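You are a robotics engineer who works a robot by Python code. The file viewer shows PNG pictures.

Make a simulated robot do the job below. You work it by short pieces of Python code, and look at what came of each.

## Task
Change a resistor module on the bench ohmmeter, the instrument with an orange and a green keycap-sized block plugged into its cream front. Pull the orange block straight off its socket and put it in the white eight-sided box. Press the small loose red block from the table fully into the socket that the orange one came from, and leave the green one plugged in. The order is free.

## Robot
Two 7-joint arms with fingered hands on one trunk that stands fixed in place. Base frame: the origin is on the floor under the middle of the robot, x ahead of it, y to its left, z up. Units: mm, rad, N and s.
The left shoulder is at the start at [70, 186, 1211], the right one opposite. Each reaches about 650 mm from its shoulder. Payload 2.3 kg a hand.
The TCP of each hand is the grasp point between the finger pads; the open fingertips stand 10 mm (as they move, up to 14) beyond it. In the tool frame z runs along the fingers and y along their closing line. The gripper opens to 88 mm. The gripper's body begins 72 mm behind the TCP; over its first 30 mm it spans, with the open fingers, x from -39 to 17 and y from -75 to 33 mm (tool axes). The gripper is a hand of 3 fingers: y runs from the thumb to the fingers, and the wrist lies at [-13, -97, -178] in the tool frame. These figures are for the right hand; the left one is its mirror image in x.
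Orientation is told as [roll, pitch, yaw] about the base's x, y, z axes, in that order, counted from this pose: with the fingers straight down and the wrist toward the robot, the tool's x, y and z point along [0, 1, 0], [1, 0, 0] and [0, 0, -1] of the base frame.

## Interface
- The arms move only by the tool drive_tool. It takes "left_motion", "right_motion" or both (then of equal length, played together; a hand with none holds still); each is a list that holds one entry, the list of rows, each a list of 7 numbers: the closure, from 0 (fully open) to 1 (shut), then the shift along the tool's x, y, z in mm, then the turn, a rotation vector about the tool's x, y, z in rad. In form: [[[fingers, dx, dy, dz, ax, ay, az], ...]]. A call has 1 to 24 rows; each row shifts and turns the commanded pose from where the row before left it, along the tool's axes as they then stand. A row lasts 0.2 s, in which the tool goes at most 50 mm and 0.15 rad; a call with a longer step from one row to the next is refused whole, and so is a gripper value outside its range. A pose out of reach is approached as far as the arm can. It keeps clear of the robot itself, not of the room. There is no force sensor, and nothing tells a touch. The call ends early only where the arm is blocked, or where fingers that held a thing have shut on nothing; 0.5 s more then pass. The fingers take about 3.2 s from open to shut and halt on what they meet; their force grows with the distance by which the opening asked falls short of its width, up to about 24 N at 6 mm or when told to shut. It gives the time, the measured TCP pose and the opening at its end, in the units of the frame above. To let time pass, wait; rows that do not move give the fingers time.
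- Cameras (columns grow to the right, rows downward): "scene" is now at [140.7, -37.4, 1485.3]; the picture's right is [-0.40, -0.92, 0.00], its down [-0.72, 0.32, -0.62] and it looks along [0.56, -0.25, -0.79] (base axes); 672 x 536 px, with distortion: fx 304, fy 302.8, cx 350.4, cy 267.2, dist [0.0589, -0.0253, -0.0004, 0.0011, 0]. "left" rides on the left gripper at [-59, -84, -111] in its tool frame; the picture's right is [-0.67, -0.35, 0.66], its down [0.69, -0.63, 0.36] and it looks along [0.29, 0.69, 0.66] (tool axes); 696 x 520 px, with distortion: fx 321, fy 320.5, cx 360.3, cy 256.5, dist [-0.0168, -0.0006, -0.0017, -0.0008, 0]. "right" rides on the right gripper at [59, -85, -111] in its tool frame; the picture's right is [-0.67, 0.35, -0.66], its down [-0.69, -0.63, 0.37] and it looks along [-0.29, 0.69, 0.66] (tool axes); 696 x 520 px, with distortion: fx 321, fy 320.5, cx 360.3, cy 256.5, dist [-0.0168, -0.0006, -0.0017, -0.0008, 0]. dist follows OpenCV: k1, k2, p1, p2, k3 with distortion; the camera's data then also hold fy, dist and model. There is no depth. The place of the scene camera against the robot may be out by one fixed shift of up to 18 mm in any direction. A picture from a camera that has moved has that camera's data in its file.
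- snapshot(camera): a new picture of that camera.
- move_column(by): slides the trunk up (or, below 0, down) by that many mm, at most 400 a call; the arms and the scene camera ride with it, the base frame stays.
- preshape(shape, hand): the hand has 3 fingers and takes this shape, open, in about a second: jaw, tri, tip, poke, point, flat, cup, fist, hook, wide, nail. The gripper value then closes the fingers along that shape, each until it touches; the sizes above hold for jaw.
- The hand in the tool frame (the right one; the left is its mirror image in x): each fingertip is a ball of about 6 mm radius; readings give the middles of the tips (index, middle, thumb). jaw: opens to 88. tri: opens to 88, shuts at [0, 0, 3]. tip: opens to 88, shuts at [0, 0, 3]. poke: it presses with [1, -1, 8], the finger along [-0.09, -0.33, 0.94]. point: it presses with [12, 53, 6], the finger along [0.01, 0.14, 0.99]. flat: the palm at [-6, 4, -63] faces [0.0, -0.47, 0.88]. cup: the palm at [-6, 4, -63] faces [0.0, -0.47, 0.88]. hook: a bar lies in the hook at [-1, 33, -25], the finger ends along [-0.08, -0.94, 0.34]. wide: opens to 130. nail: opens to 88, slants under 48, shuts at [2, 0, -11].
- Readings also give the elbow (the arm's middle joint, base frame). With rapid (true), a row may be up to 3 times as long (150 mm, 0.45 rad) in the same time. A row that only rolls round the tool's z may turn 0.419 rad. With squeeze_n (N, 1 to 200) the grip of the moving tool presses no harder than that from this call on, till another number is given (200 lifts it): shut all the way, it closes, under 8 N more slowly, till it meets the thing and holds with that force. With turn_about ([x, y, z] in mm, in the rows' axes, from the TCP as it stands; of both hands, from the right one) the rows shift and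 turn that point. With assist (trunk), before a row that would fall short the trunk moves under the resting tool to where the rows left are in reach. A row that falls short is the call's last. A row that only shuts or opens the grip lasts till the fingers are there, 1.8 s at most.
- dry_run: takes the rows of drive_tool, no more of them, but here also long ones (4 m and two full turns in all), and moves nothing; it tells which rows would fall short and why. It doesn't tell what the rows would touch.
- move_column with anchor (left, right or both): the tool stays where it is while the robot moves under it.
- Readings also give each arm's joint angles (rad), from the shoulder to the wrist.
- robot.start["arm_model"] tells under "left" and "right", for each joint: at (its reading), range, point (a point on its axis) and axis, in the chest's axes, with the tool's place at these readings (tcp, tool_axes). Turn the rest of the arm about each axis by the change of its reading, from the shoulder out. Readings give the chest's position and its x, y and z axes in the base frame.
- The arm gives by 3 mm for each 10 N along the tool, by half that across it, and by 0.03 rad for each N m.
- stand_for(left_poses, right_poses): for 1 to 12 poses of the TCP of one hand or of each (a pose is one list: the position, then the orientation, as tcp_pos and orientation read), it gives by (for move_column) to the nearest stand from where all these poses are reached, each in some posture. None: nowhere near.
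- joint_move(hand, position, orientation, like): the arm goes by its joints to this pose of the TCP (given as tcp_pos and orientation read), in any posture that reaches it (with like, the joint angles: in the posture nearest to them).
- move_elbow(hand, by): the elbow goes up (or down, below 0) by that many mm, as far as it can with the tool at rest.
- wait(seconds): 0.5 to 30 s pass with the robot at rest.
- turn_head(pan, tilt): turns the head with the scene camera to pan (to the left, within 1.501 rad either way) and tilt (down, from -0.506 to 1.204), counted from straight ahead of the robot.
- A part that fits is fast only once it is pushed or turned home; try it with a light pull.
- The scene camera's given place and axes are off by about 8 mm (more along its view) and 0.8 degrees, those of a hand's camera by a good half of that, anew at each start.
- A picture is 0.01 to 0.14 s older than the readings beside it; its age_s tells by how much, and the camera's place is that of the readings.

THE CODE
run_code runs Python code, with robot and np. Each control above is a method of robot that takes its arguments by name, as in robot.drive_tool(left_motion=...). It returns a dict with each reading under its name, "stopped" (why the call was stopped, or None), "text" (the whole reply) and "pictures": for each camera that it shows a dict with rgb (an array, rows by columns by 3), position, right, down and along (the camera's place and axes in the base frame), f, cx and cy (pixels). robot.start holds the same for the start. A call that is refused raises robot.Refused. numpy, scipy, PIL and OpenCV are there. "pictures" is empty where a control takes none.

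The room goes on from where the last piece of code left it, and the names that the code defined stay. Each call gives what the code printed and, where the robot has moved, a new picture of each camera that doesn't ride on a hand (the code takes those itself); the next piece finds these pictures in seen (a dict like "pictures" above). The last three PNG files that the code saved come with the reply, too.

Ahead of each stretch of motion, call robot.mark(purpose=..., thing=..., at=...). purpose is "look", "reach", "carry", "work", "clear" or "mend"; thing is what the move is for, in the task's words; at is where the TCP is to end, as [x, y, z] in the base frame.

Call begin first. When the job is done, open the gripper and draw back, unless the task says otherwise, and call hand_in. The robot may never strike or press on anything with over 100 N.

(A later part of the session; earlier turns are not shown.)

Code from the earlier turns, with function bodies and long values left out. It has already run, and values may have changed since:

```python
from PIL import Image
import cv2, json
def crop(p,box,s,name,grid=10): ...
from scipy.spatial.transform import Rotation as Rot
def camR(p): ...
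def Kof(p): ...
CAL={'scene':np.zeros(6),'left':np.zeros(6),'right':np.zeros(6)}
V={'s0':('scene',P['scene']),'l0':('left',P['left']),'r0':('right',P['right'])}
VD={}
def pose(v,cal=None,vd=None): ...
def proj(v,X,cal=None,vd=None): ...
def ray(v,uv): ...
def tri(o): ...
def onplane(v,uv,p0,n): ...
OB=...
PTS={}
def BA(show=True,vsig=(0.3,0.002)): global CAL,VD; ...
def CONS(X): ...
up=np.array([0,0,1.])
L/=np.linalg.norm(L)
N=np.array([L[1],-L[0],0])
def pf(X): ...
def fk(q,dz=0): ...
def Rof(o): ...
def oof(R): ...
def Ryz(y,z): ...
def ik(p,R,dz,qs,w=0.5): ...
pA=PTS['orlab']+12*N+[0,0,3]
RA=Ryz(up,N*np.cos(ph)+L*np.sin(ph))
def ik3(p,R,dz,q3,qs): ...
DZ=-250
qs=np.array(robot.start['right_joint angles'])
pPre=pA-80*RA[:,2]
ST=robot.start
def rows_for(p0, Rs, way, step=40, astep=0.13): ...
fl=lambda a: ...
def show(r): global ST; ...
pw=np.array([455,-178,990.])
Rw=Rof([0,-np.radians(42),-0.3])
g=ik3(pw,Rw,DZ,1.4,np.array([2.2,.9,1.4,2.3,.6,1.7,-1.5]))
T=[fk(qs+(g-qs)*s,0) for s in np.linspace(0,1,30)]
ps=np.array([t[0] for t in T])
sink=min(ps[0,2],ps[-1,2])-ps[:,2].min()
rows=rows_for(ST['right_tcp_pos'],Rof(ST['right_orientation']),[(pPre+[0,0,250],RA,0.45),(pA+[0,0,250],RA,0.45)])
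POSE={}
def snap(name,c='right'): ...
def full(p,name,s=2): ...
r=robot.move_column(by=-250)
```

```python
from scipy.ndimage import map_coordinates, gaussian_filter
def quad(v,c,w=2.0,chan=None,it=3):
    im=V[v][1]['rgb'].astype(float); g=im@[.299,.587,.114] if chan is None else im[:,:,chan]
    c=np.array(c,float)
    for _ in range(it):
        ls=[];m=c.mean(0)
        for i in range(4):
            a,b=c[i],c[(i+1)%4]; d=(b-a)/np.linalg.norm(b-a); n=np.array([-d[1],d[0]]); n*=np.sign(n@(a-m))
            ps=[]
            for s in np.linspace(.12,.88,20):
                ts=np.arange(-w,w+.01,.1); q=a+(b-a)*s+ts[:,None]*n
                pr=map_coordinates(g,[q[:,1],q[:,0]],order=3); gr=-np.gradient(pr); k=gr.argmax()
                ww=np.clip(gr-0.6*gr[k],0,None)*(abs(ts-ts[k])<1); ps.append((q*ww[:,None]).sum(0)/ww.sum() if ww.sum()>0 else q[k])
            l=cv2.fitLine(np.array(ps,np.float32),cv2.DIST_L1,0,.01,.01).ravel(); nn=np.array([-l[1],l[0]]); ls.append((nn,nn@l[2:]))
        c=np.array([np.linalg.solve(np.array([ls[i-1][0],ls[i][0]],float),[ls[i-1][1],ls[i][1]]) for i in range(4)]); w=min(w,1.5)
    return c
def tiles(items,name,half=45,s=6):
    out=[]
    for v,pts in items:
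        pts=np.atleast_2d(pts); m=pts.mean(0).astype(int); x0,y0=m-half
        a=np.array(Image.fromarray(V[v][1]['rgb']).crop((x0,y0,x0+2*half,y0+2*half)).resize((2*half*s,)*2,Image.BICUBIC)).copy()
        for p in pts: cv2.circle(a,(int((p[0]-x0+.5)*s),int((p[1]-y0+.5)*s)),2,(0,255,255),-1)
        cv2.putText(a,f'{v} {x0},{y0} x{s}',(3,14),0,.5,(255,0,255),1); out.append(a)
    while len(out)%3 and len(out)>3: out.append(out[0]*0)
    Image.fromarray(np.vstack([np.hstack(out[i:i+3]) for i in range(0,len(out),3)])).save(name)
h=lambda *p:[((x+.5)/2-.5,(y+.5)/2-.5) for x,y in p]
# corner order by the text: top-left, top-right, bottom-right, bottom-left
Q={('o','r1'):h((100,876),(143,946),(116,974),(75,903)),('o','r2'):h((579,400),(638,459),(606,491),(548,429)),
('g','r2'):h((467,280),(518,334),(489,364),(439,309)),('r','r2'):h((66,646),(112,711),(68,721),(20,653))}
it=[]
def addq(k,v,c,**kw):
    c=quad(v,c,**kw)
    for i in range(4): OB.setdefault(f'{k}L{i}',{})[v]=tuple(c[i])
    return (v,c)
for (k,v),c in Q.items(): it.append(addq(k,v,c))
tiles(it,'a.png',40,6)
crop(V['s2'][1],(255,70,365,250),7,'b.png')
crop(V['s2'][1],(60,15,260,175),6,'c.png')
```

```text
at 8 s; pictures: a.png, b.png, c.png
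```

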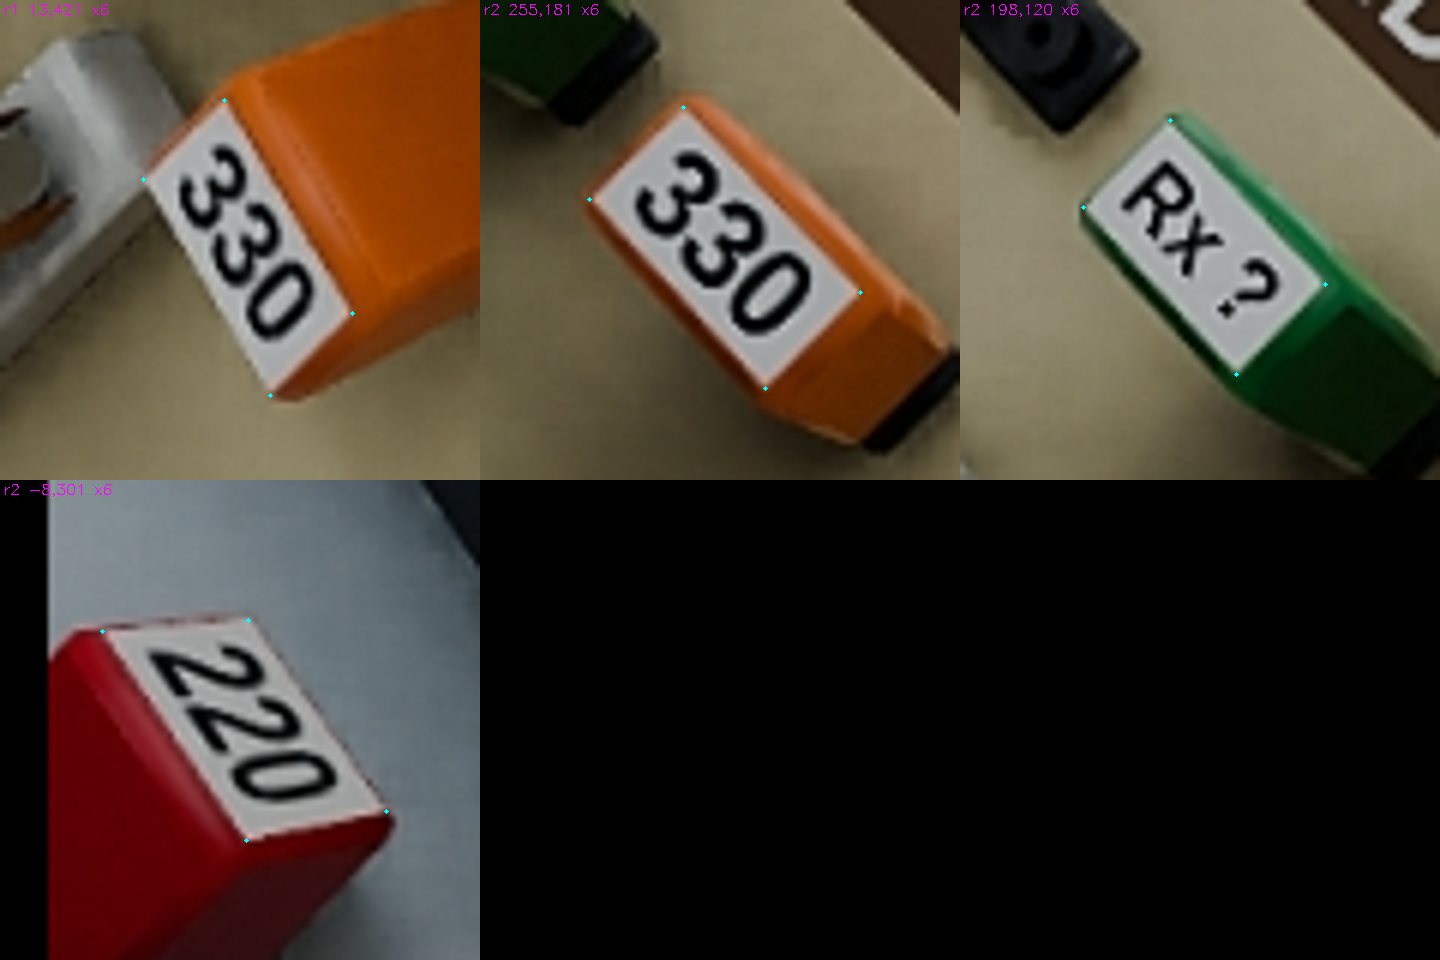

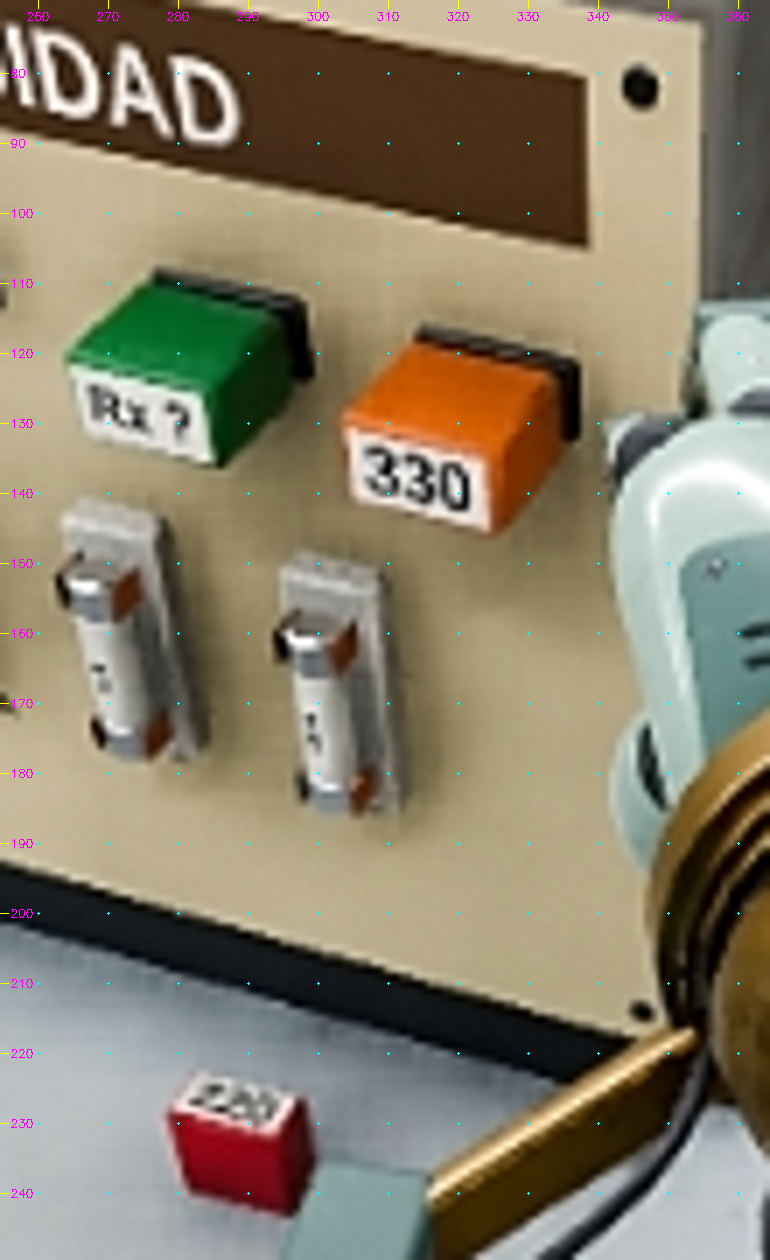

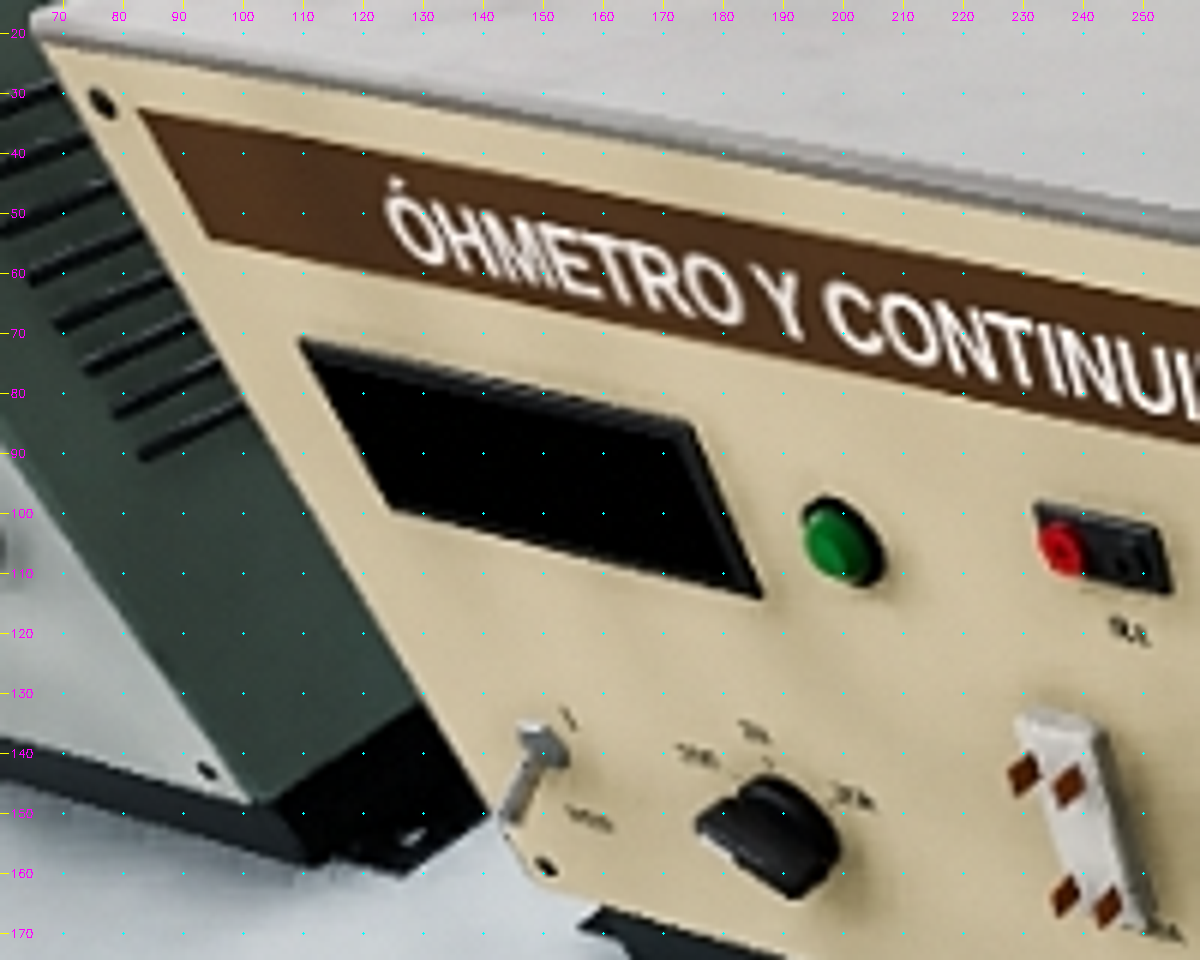

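```python
def add(v,**kw):
    for n,uv in kw.items(): OB.setdefault(n,{})[v]=tuple(uv)
H=lambda x,y:h((x,y))[0]
add('s2',scrTR=(345.9,82.1),scrBR=(346.2,214),scrTL=(76.5,31.7),scrBL=(150.5,158.8),banTR=(338.3,80.7),banBR=(338.6,105),banTL=(82,32.6),banBL=(94.3,54.1),jack=(236.1,106.2),dispBR=(186.7,114.3))
add('r1',scrTR=H(358.5,839),banTR=H(342,818.5),banBR=H(292,868.5),jack=H(27,608),topBR=H(563,751))
add('r2',scrTR=H(797,412.5),banTR=H(776,394.5),banBR=H(720,449.5),jack=H(397,225),scrBR=H(379.5,820),bolt1=H(405,901),bolt2=H(492,835),ear2=H(679,934),dispBR=H(213,141))
add('l2',scrBL=H(824.5,108.5),stain=H(1105,68),stain2=H(1019,98))
it=[addq('o','s2',[(303.6,130.7),(324.2,135.3),(324.9,145.3),(305,141.3)],w=1.2,chan=2),
addq('g','s2',[(264.3,121.5),(283.3,125.6),(285.4,135.5),(266.6,131.6)],w=1.2),
addq('r','r0',[(164.8,171.6),(166.3,187.1),(156.5,186.7),(155.2,171)],w=1.0,chan=1),
addq('r','s2',[(281.6,223),(296.9,226.6),(294.1,231.8),(278.6,227.9)],w=0.6,chan=1,it=1)]
tiles(it,'a.png',20,12)
for n in['orTR','orTL','orbTR','orbTL','orBR','grTR','grTL','orlab']: OB.pop(n)
BA(vsig=(0.5,0.002))
def upd():
    global L,N
    L=PTS['scrTL']-PTS['scrTR']+PTS['banBL']-PTS['banBR'];L[2]=0;L/=np.linalg.norm(L);N=np.array([L[1],-L[0],0]);print('yaw',np.degrees(np.arctan2(N[1],N[0])))
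    for k in 'ogr':
        c=np.array([PTS[f'{k}L{i}'] for i in range(4)]); print(k,c.mean(0),pf(c.mean(0)),[pf(x) for x in c])
upd()
```

```text
scene [-1.56 -2.    1.01] [-0.87  0.34 -0.2 ] sd [2.76 2.28 2.17] [0.16 0.16 0.16]
left [-0.97 -1.8  -6.54] [0.24 0.01 0.02] sd [2.44 2.58 2.81] [0.23 0.19 0.21]
right [-1.42  1.19 -2.81] [ 0.02 -0.22  0.49] sd [1.88 2.36 1.85] [0.15 0.15 0.11]
scrTR [ 553.6  -213.33 1057.02] sd [1.5  2.46 1.97] {'s0': 0.1, 'r0': 0.4, 's2': 0.1, 'r1': 0.4, 'r2': 0.2}
scrBR [ 553.57 -213.28  821.56] sd [1.58 2.47 2.49] {'s0': 0.1, 'r0': 0.1, 's2': 0.1, 'r2': 0.1}
scrTL [ 890.33  122.49 1056.95] sd [2.83 2.75 1.99] {'s0': 0.3, 'l0': 0.1, 's2': 0.2}
scrBL [890.43 122.44 821.61] sd [2.81 2.76 2.49] {'l0': 0.1, 'r0': 0.0, 's2': 0.1, 'l2': 0.2}
bolt1 [ 563.37 -260.51  776.69] sd [1.89 2.58 2.92] {'s0': 0.4, 'r0': 0.2, 'r2': 0.2}
bolt2 [ 621.42 -316.97  776.71] sd [2.05 2.7  2.92] {'s0': 0.1, 'r0': 0.2, 'r2': 0.1}
ear1 [ 614.86 -354.5   815.56] sd [2.13 2.71 2.87] {'s0': 0.1, 'r0': 0.1}
ear2 [ 555.13 -413.85  815.56] sd [1.88 2.81 2.86] {'s0': 0.1, 'r0': 0.0, 'r2': 0.1}
banBR [ 561.98 -205.73 1025.54] sd [1.5  2.46 2.02] {'s0': 0.3, 'r0': 0.2, 's2': 0.2, 'r1': 0.2, 'r2': 0.1}
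banTR [ 561.71 -205.51 1056.61] sd [1.48 2.46 1.97] {'s0': 0.2, 'r0': 0.1, 's2': 0.2, 'r1': 0.2, 'r2': 0.1}
banTL [ 881.92  113.95 1056.61] sd [3.03 2.75 1.99] {'s0': 0.3, 'l0': 0.1, 's2': 0.1}
banBL [ 881.84  113.61 1025.57] sd [2.97 2.75 2.04] {'s0': 0.1, 'l0': 0.1, 's2': 0.2}
stain [719.77   5.04 769.23] sd [2.4  2.63 2.75] {'s0': 0.3, 'r0': 0.1, 'l0': 0.3, 'l2': 0.4}
stain2 [770.1   38.14 769.18] sd [2.58 2.67 2.75] {'s0': 0.1, 'r0': 0.2, 'l0': 0.4, 'l2': 0.7}
topBR [ 656.6  -337.59 1071.58] sd [2.25 2.68 2.45] {'s0': 0.3, 'r0': 0.1, 'r1': 0.1}
redlab [ 582.98 -100.38  802.28] sd [3.19 2.66 4.69] {'s0': 0.0, 'r0': 0.0}
jack [682.93 -76.11 993.76] sd [1.84 2.5  2.1 ] {'s0': 0.5, 'r0': 0.3, 's2': 0.1, 'r1': 0.2, 'r2': 0.2}
tab [ 287.04 -144.4   768.85] sd [2.11 2.55 3.13] {'s0': 0.2, 'r0': 0.1}
dispBR [771.15   4.96 955.14] sd [2.2  2.59 2.23] {'s0': 0.4, 'l0': 0.2, 'r0': 0.7, 's2': 0.1, 'r2': 0.4}
oL0 [ 558.84 -149.7  1001.42] sd [1.58 2.44 2.04] {'r1': 0.1, 'r2': 0.2, 's2': 0.2}
oL1 [ 536.71 -171.55 1001.5 ] sd [1.55 2.44 2.03] {'r1': 0.1, 'r2': 0.1, 's2': 0.3}
oL2 [ 536.81 -171.85  986.22] sd [1.56 2.44 2.06] {'r1': 0.1, 'r2': 0.0, 's2': 0.2}
oL3 [ 559.13 -149.48  986.24] sd [1.59 2.44 2.07] {'r1': 0.1, 'r2': 0.0, 's2': 0.3}
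gL0 [ 604.3  -103.76 1001.55] sd [2.37 2.47 2.06] {'r2': 0.1, 's2': 0.1}
gL1 [ 581.42 -125.43 1001.56] sd [2.31 2.47 2.05] {'r2': 0.1, 's2': 0.2}
gL2 [ 582.91 -125.8   986.22] sd [2.48 2.48 2.1 ] {'r2': 0.1, 's2': 0.1}
gL3 [ 605.62 -103.8   986.27] sd [2.53 2.47 2.11] {'r2': 0.1, 's2': 0.2}
rL0 [598.74 -94.16 802.71] sd [2.52 2.47 2.94] {'r2': 0.1, 'r0': 0.1, 's2': 0.3}
rL1 [ 577.73 -117.3   803.05] sd [2.37 2.48 2.91] {'r2': 0.2, 'r0': 0.2, 's2': 0.4}
rL2 [ 565.97 -107.    803.49] sd [2.37 2.47 2.92] {'r2': 0.1, 'r0': 0.0, 's2': 0.5}
rL3 [587.35 -83.82 803.14] sd [2.52 2.47 2.95] {'r2': 0.0, 'r0': 0.1, 's2': 0.1}
yaw -45.06209154673348
o [ 547.87 -160.65  993.84] [ 33.15 -41.34 993.84] [array([  48.65,  -41.34, 1001.42]), array([  17.55,  -41.5 , 1001.5 ]), array([ 17.4 , -41.22, 986.22]), array([ 49.  , -41.29, 986.24])]
g [ 593.56 -114.7   993.9 ] [ 97.95 -41.59 993.9 ] [array([ 113.28,  -41.75, 1001.55]), array([  81.77,  -42.57, 1001.56]), array([ 82.57, -41.26, 986.22]), array([114.18, -40.79, 986.27])]
r [ 582.45 -100.57  803.1 ] [100.06 -59.44 803.1 ] [array([116.12, -52.47, 802.71]), array([ 84.9 , -50.93, 803.05]), array([ 83.86, -66.54, 803.49]), array([115.36, -67.84, 803.14])]
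at 8 s; pictures: a.png
```

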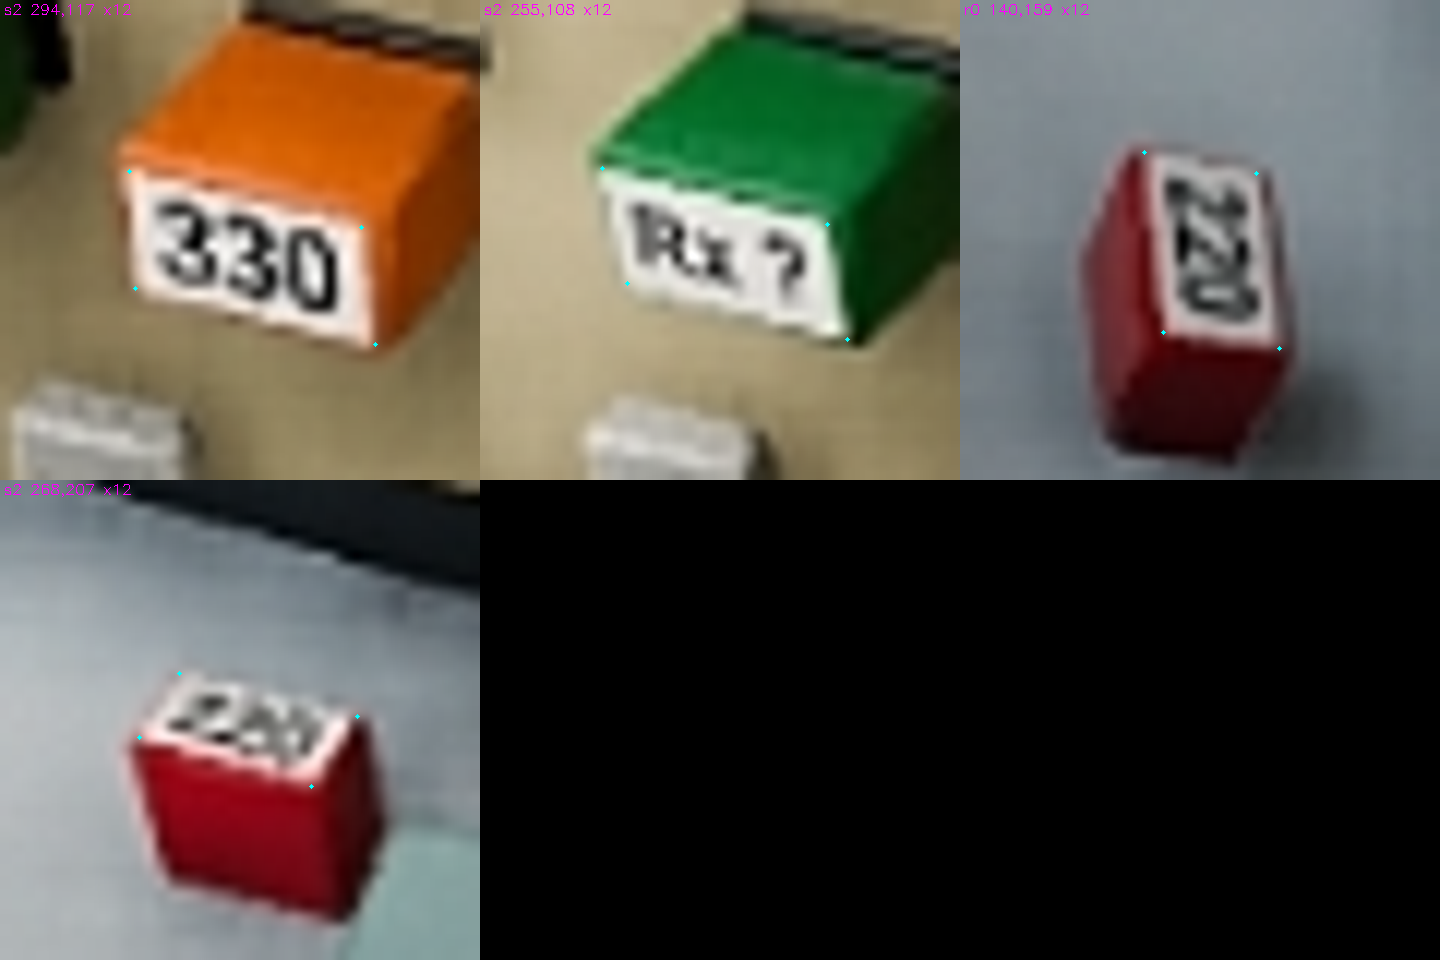

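```python
cen=lambda k:np.mean([PTS[f'{k}L{i}'] for i in range(4)],0)
ph=np.radians(25)
RA=Ryz(up,N*np.cos(ph)+L*np.sin(ph)); pA=cen('o')+14*N
def cur(): return np.array(ST['right_tcp_pos']),Rof(ST['right_orientation'])
def go(way,dry=False,step=40,astep=0.13,frm=None,**kw):
    p,R=frm or cur(); rows=rows_for(p,R,way,step,astep)
    d=robot.dry_run(right_motion=[rows])['text'].split('\n')[0]; print(len(rows),'rows:',d)
    if dry: return
    assert 'every row' in d
    r=robot.drive_tool(right_motion=[rows],**kw); show(r); print(' target',np.array(way[-1][0]),'rot err deg',np.degrees(Rot.from_matrix(cur()[1]@way[-1][1].T).as_rotvec())); return r
pPre=pA-55*RA[:,2]
robot.mark(purpose='reach',thing='orange block',at=fl(pPre))
r=go([(pPre,RA,0.47)],astep=0.1)
print(r['pictures'].keys())
full(snap('r3'),'a.png'); snap('s3','scene')
```

```text
9 rows: every row is in reach
t 10.3 stopped None pos [507.4, -151.5, 993.3] pf [ 10.96 -76.4  993.3 ] ori [0.366, -1.564, -0.719] w 45.6 
 q [1.866, 0.476, 0.93, 1.976, -0.438, 2.026, -1.187] elbow [278.0, -269.9, 1009.5] chest [5.8, 0.3, 961.0] tips [[5.3, 29.7, 4.4], [-9.2, 29.1, 2.7], [-0.3, -29.5, 3.6]]
 target [ 506.1  -151.69  993.84] rot err deg [ 0.26  0.29 -0.16]
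dict_keys([])
at 10 s; pictures: scene, a.png
```

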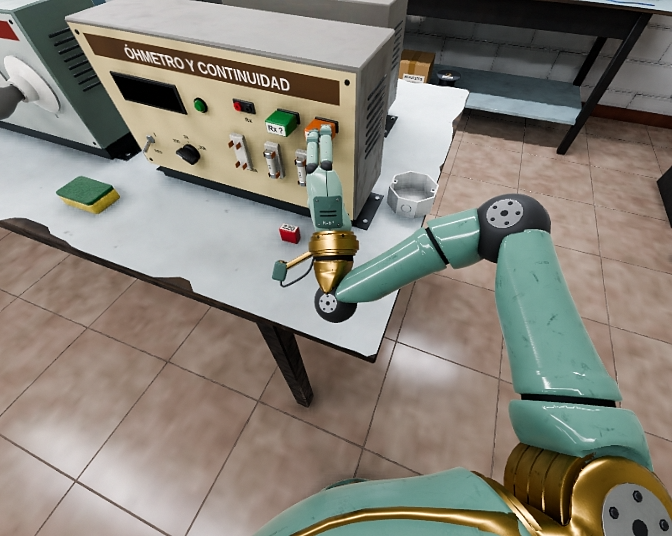

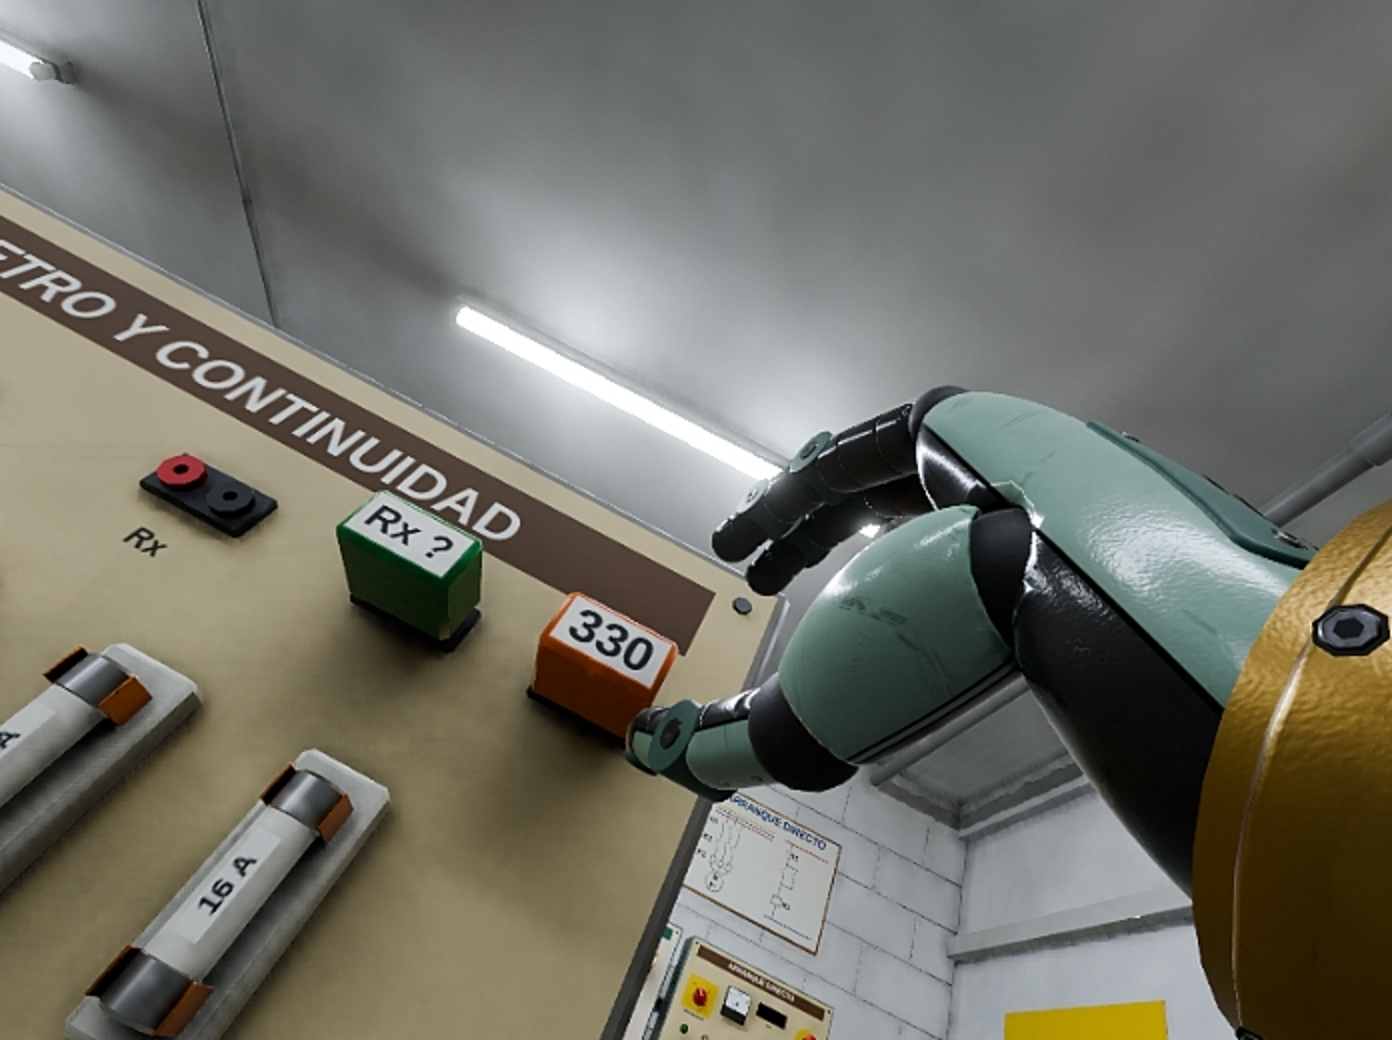

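```python
add('r3',scrTR=H(742,605.5),banTR=H(715.5,593),jack=H(181,469.5))
it=[addq('o','r3',h((580,596),(671,645),(648,687),(552,634))),addq('g','r3',h((382,493),(474,541),(442,578),(347,526)))]
BA(False,vsig=(0.5,0.002)); upd(); print(CAL,VD['r3'])
def overlay(v,name,box,s,extra=[]):
    p,R=POSE[v]; a=np.array(Image.fromarray(V[v][1]['rgb']).crop(box).resize(((box[2]-box[0])*s,(box[3]-box[1])*s),Image.BICUBIC)).copy()
    px=lambda uv:(int((uv[0]-box[0]+.5)*s),int((uv[1]-box[1]+.5)*s))
    for t in ST['right_fingertips']:
        X=p+R@t; uv=proj(v,X); cv2.circle(a,px(uv),int(s*6*V[v][1]['f']/np.linalg.norm(X-pose(v)[0])),(255,255,0),1)
    for A,B in extra: cv2.line(a,px(proj(v,A)),px(proj(v,B)),(0,255,255),1)
    Image.fromarray(a).save(name)
def boxedges(c,R,w=35.3,t=19.3,d=33.5):
    cs={(i,j,k):c+R@[i*w/2,j*t/2,k*d] for i in(-1,1) for j in(-1,1) for k in(0,1)}
    return [(cs[a],cs[b]) for a in cs for b in cs if a<b and sum(x!=y for x,y in zip(a,b))==1]
RP=Ryz(up,N)
overlay('r3','a.png',(240,230,440,420),5,boxedges(cen('o'),RP))
overlay('r1','b.png',(0,340,160,500),6,boxedges(cen('o'),RP))
overlay('s3','c.png',(260,100,450,250),6,boxedges(cen('o'),RP))
```

```text
yaw -44.982260083259796
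o [ 545.4  -158.65  996.55] [ 32.97 -41.67 996.55] [array([  48.29,  -42.02, 1004.42]), array([  17.43,  -42.07, 1004.4 ]), array([ 17.34, -41.26, 988.69]), array([ 48.83, -41.31, 988.69])]
g [ 591.72 -112.98  996.34] [ 98.02 -41.18 996.34] [array([ 113.47,  -41.18, 1003.93]), array([  82.45,  -41.35, 1003.81]), array([ 82.39, -41.18, 988.74]), array([113.76, -41.01, 988.89])]
r [579.72 -98.83 806.38] [ 99.55 -59.67 806.38] [array([115.52, -52.72, 806.03]), array([ 84.47, -51.16, 806.29]), array([ 83.43, -66.74, 806.75]), array([114.77, -68.05, 806.48])]
{'scene': array([-2.44, -2.09, -1.71, -0.02,  0.01, -0.  ]), 'left': array([-1.69, -1.33, -8.99,  0.  , -0.  ,  0.  ]), 'right': array([-0.6 , -0.68, -5.63,  0.  , -0.  ,  0.01])} [-0.32 -0.01 -0.33  0.   -0.    0.  ]
at 10 s; pictures: a.png, b.png, c.png
```

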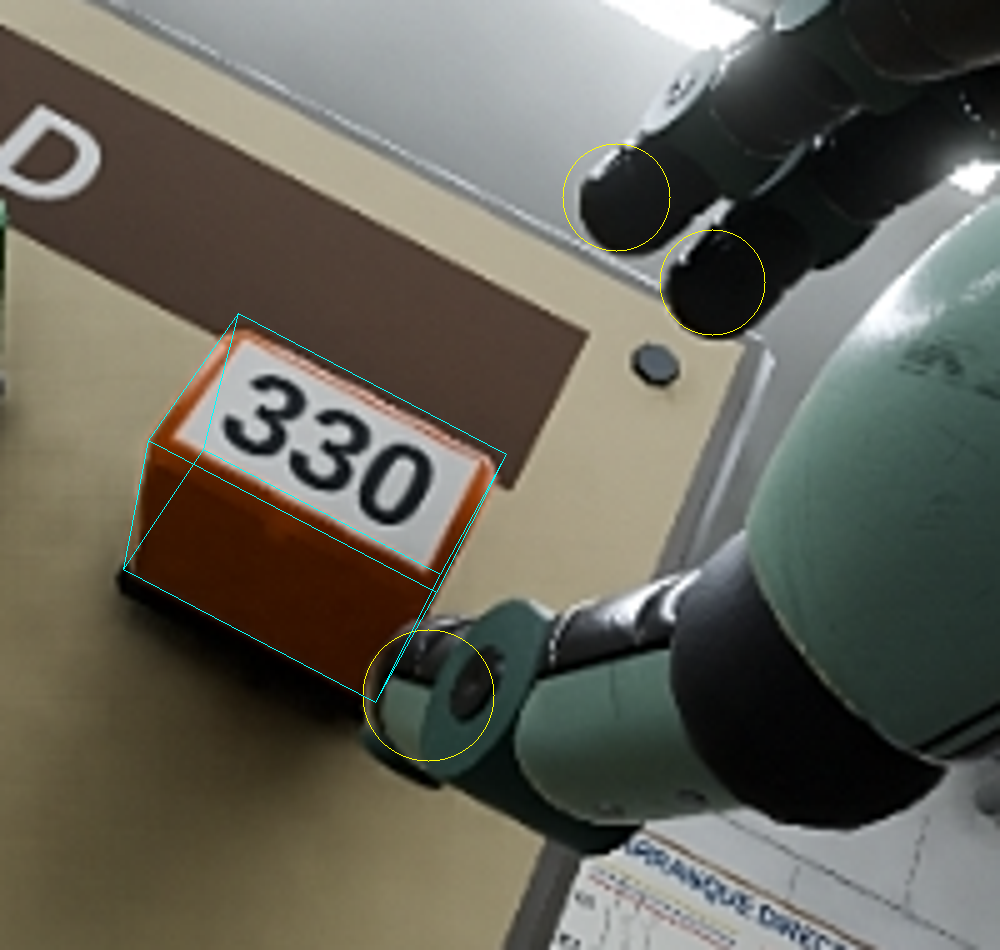

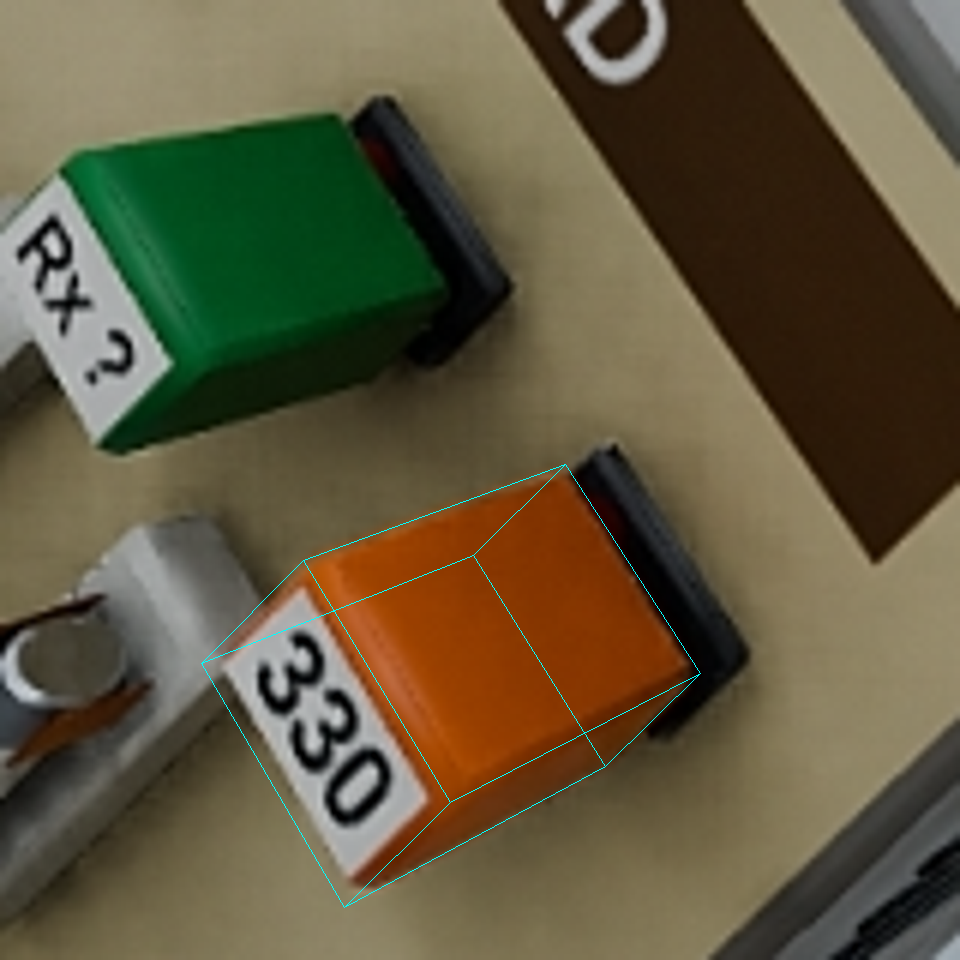

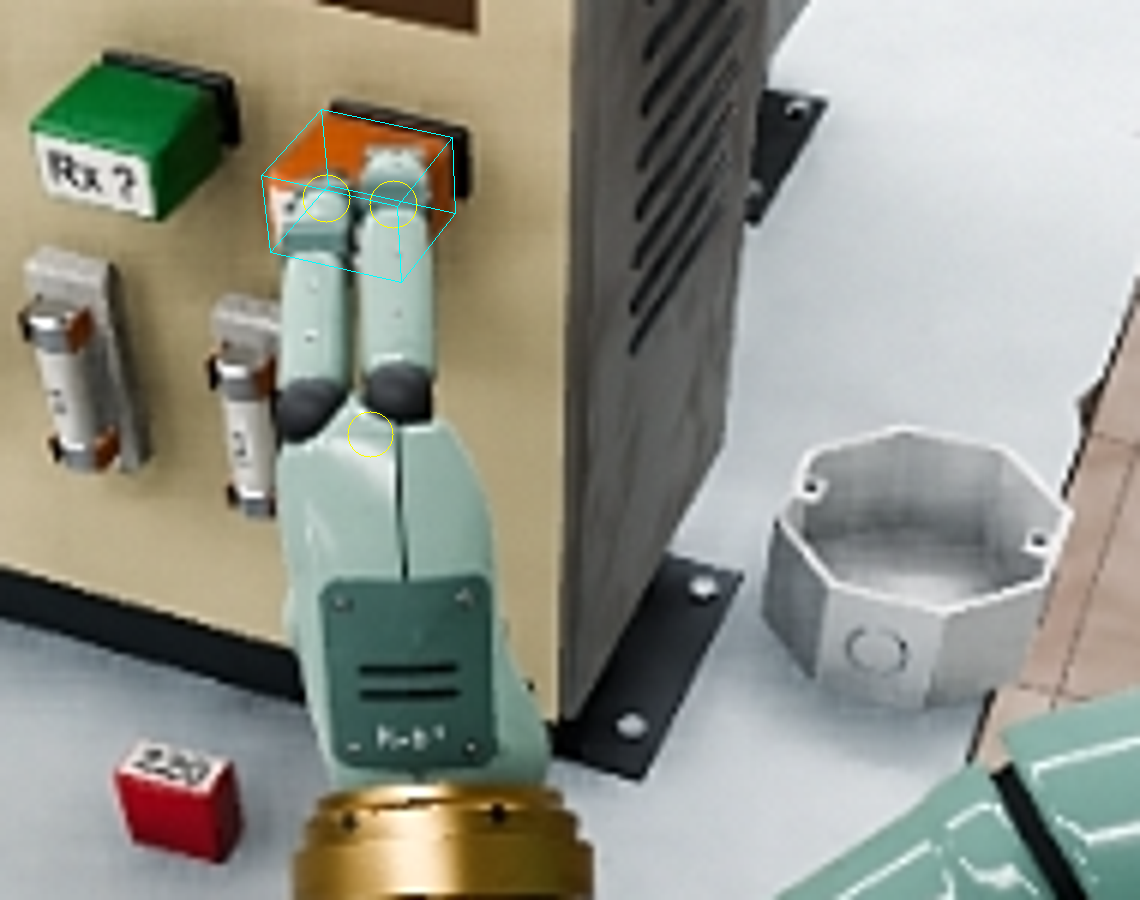

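```python
add('s3',ear1=(260+811/6-.5,100+486/6-.5),ear2=(260+1038/6-.5,100+540.5/6-.5),bolt1=(260+631/6-.5,100+725/6-.5),bolt2=(260+702/6-.5,100+586/6-.5))
RA=Ryz(up,N*np.cos(ph)+L*np.sin(ph)); pA=cen('o')+13*N
robot.mark(purpose='reach',thing='orange block',at=fl(pA))
p,R=cur()
r=go([(p+(pA-p)*0.75,RA,0.55,2),(pA,RA,0.6,2)])
full(snap('r4'),'a.png'); snap('s4','scene')
overlay('r4','b.png',(240,200,440,390),5,boxedges(cen('o'),RP))
overlay('s4','c.png',(280,85,360,165),10,boxedges(cen('o'),RP))
```

```text
4 rows: every row is in reach
t 11.5 stopped None pos [553.6, -168.0, 996.8] pf [ 32.16 -29.25 996.8 ] ori [1.729, -1.569, -2.075] w 35.6 
 q [1.852, 0.475, 0.922, 1.733, -0.422, 1.815, -1.07] elbow [277.1, -274.6, 1003.9] chest [5.6, 0.4, 961.0] tips [[5.5, 24.8, 3.1], [-9.2, 23.4, 2.8], [0.2, -23.4, 2.4]]
 target [ 554.59 -167.83  996.55] rot err deg [ 0.09 -0.05  0.16]
at 11 s; pictures: scene, a.png, b.png, c.png
```

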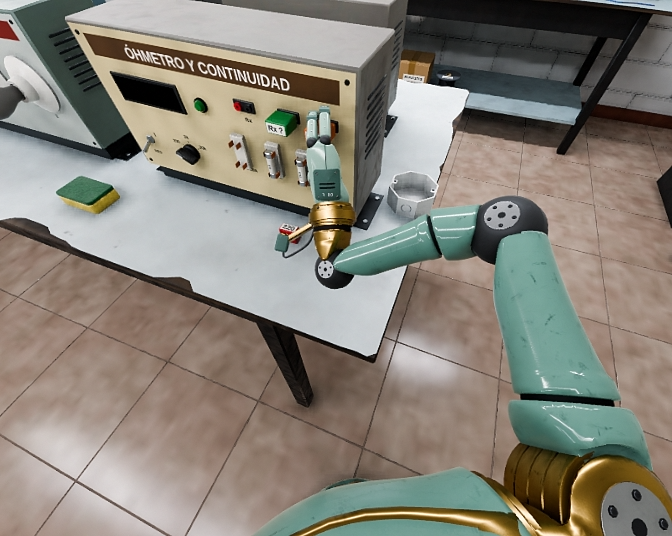

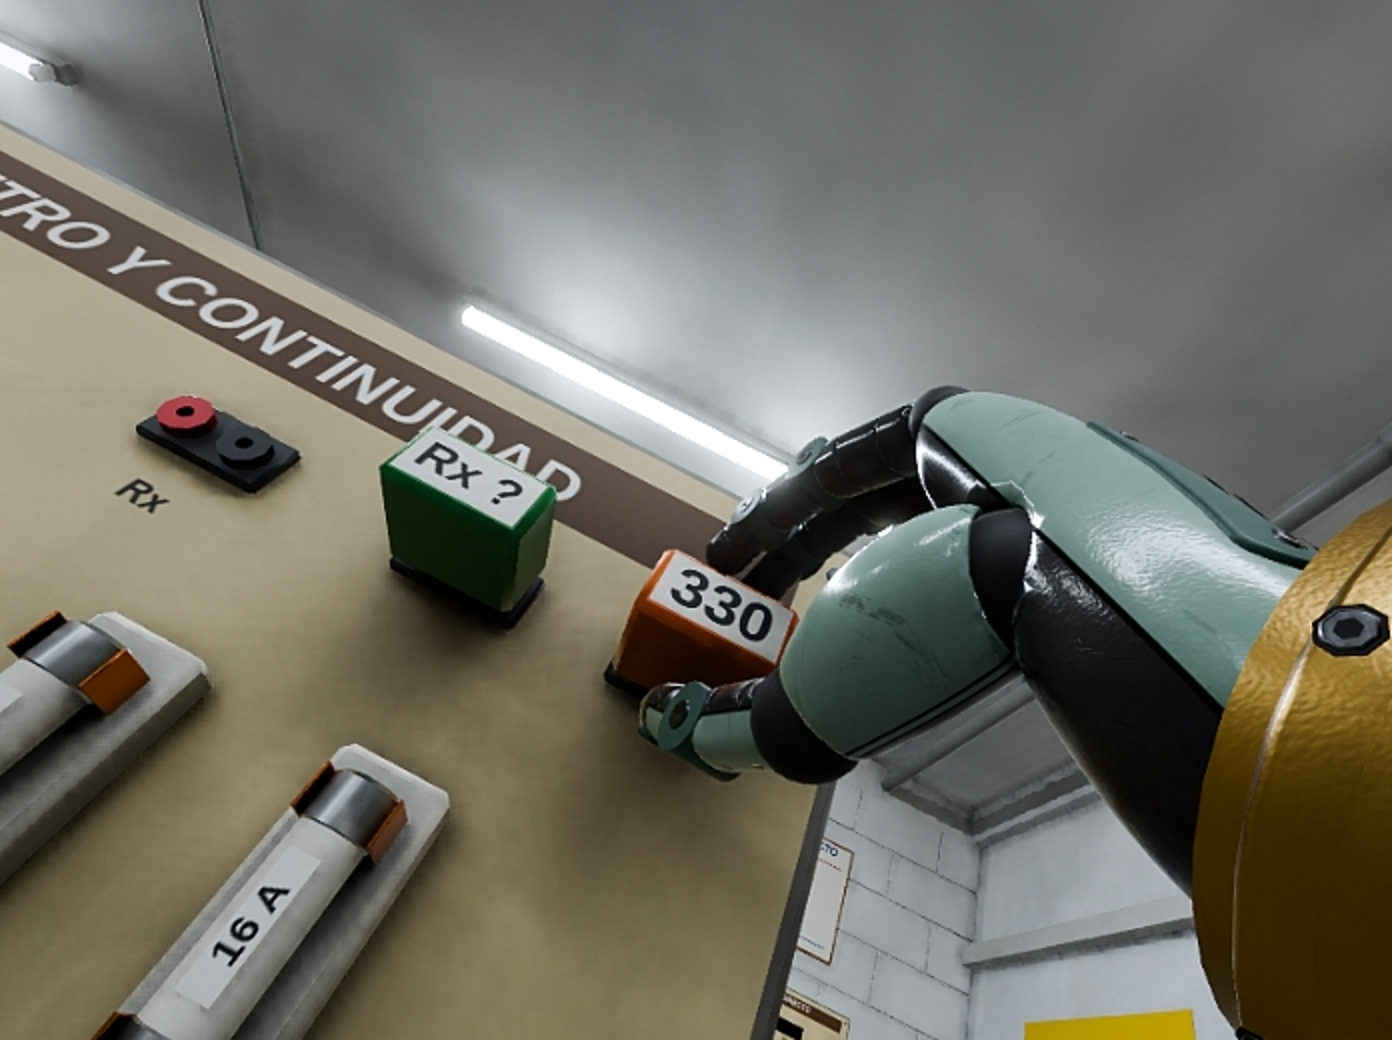

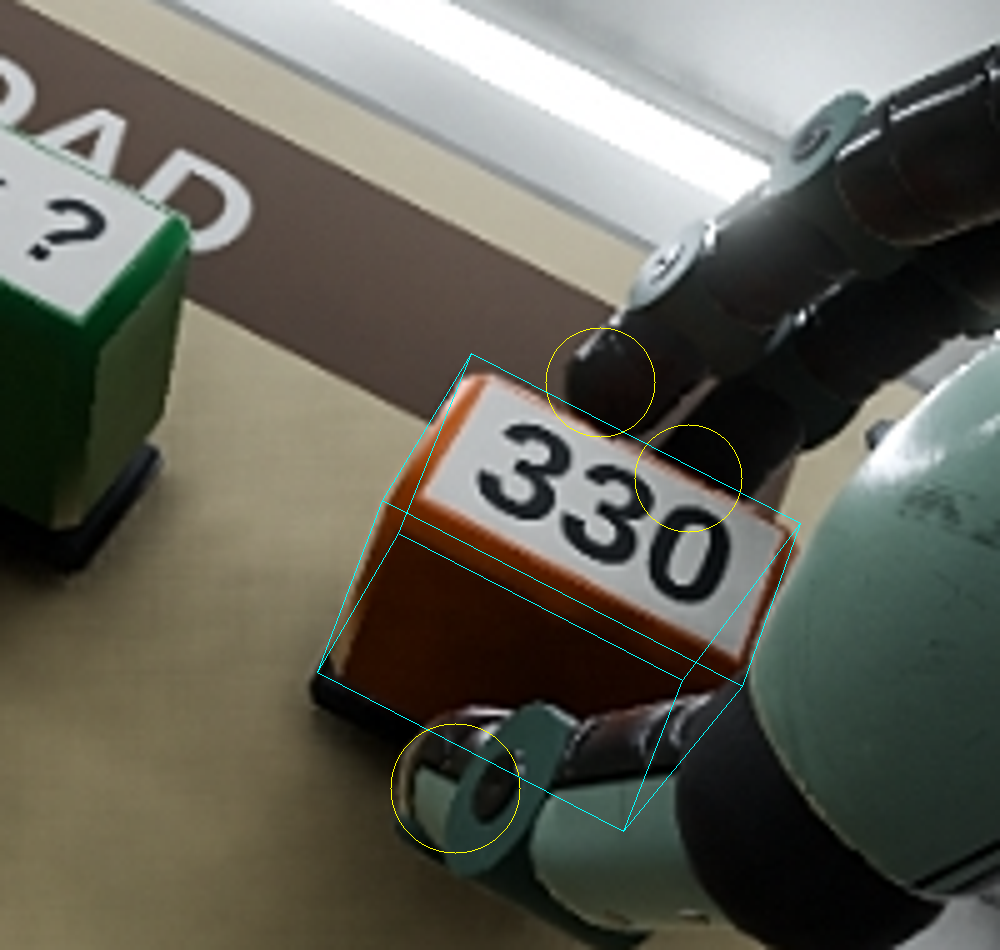

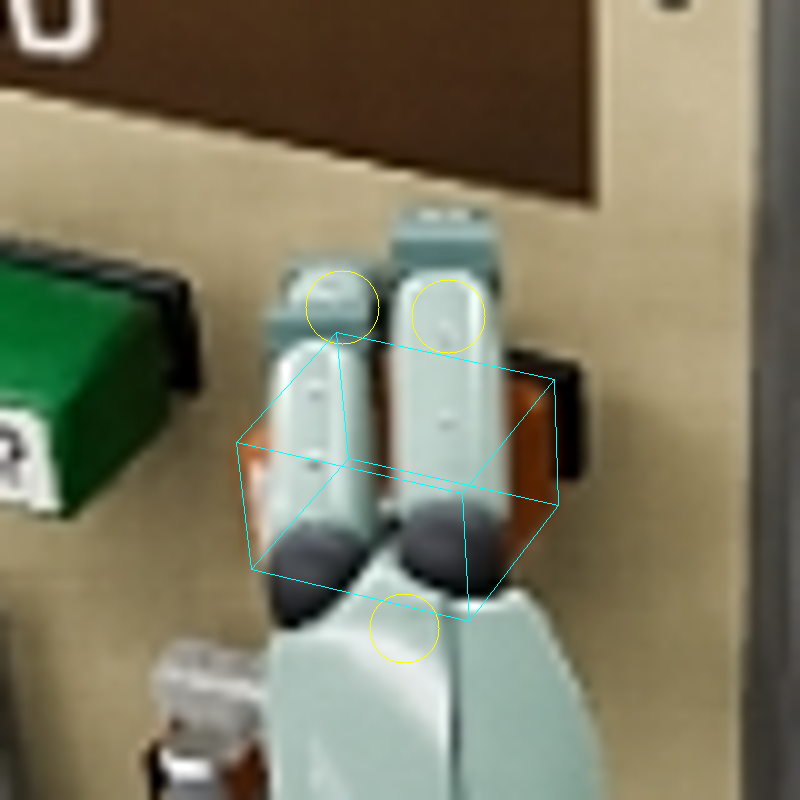

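```python
add('r4',jack=H(185.5,411))
it=[addq('o','r4',h((677,551),(794,612),(775,662),(649,598))),addq('g','r4',h((434,427),(549,486),(512,529),(389,465)))]
tiles(it,'a.png',50,6)
BA(False,vsig=(0.4,0.002)); upd(); print(CAL['right'][:3],np.degrees(CAL['right'][3:]))
for v in VD: print(v,VD[v][:3],np.degrees(VD[v][3:]))
for n in ['oL0','oL1','oL2','oL3','gL0','gL1','gL2','gL3','jack','ear1','ear2','stain','stain2','bolt1']: print(n,PTS[n],pf(PTS[n]),{v:np.round(np.linalg.norm(proj(v,PTS[n])-uv),1).item() for v,uv in OB[n].items()})
print('tcp rel label',RP.T@(cur()[0]-cen('o')))
```

```text
yaw -44.9851603429843
o [ 545.07 -158.77  995.71] [ 32.89 -41.73 995.71] [array([  48.3 ,  -41.94, 1003.49]), array([  17.41,  -42.05, 1003.51]), array([ 17.22, -41.46, 987.95]), array([ 48.62, -41.46, 987.91])]
g [ 591.22 -113.11  995.53] [ 97.81 -41.36 995.53] [array([ 113.33,  -41.11, 1003.09]), array([  82.1 ,  -41.89, 1003.02]), array([ 82.23, -41.35, 987.95]), array([113.57, -41.1 , 988.09])]
r [579.23 -98.96 805.84] [ 99.34 -59.84 805.84] [array([115.29, -52.9 , 805.48]), array([ 84.3 , -51.33, 805.71]), array([ 83.25, -66.91, 806.21]), array([114.52, -68.24, 805.97])]
[-1.03 -0.01 -5.47] [-0.01 -0.28  0.45]
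s0 [-0.    0.06  0.02] [-0.06 -0.01 -0.01]
l0 [-0.02  0.   -0.04] [-0.    0.    0.02]
r0 [-0.2  -0.05  0.05] [-0.02 -0.04  0.  ]
r1 [ 0.04 -0.1  -0.01] [0.01 0.06 0.03]
r2 [0.46 0.15 0.09] [0.01 0.02 0.  ]
s2 [-0.03 -0.08 -0.03] [0.04 0.   0.  ]
l2 [-0.   -0.03 -0.02] [ 0.03  0.   -0.01]
r3 [ 0.03 -0.05 -0.56] [ 0.03 -0.07  0.03]
s3 [0.03 0.02 0.  ] [-0.02  0.02 -0.  ]
r4 [-0.32  0.06  0.31] [-0.03 -0.01 -0.01]
s4 [-0.  0.  0.] [ 0.  0. -0.]
oL0 [ 555.81 -147.71 1003.49] [  48.3   -41.94 1003.49] {'r1': 0.3, 'r2': 0.5, 's2': 0.3, 'r3': 0.7, 'r4': 0.3}
oL1 [ 533.9  -169.48 1003.51] [  17.41  -42.05 1003.51] {'r1': 0.3, 'r2': 0.4, 's2': 0.3, 'r3': 0.6, 'r4': 0.1}
oL2 [ 534.18 -170.04  987.95] [ 17.22 -41.46 987.95] {'r1': 0.1, 'r2': 0.2, 's2': 0.2, 'r3': 0.4, 'r4': 0.3}
oL3 [ 556.38 -147.83  987.91] [ 48.62 -41.46 987.91] {'r1': 0.1, 'r2': 0.3, 's2': 0.5, 'r3': 0.2, 'r4': 0.4}
gL0 [ 602.37 -102.31 1003.09] [ 113.33  -41.11 1003.09] {'r2': 0.3, 's2': 0.2, 'r3': 0.2, 'r4': 0.2}
gL1 [ 579.74 -123.85 1003.02] [  82.1   -41.89 1003.02] {'r2': 0.2, 's2': 0.3, 'r3': 0.6, 'r4': 0.4}
gL2 [ 580.21 -124.13  987.95] [ 82.23 -41.35 987.95] {'r2': 0.1, 's2': 0.1, 'r3': 0.2, 'r4': 0.1}
gL3 [ 602.54 -102.14  988.09] [113.57 -41.1  988.09] {'r2': 0.1, 's2': 0.2, 'r3': 0.2, 'r4': 0.1}
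jack [679.11 -74.61 995.85] [187.17  -6.42 995.85] {'s0': 0.5, 'r0': 0.5, 's2': 0.2, 'r1': 0.3, 'r2': 0.3, 'r3': 0.4, 'r4': 0.2}
ear1 [ 611.95 -352.56  817.69] [-56.9  142.58 817.69] {'s0': 0.1, 'r0': 0.1, 's3': 0.1}
ear2 [ 552.56 -411.71  817.69] [-140.72  142.38  817.69] {'s0': 0.2, 'r0': 0.1, 'r2': 0.1, 's3': 0.0}
stain [716.14   6.51 771.7 ] [270.73 -37.57 771.7 ] {'s0': 0.3, 'r0': 0.2, 'l0': 0.3, 'l2': 0.4}
stain2 [766.23  39.53 771.64] [329.49 -25.48 771.64] {'s0': 0.1, 'r0': 0.2, 'l0': 0.4, 'l2': 0.7}
bolt1 [ 560.68 -258.44  779.07] [-26.58  39.77 779.07] {'s0': 0.3, 'r0': 0.1, 'r2': 0.2, 's3': 0.3}
tcp rel label [-0.5   1.09 12.56]
at 11 s; pictures: a.png
```

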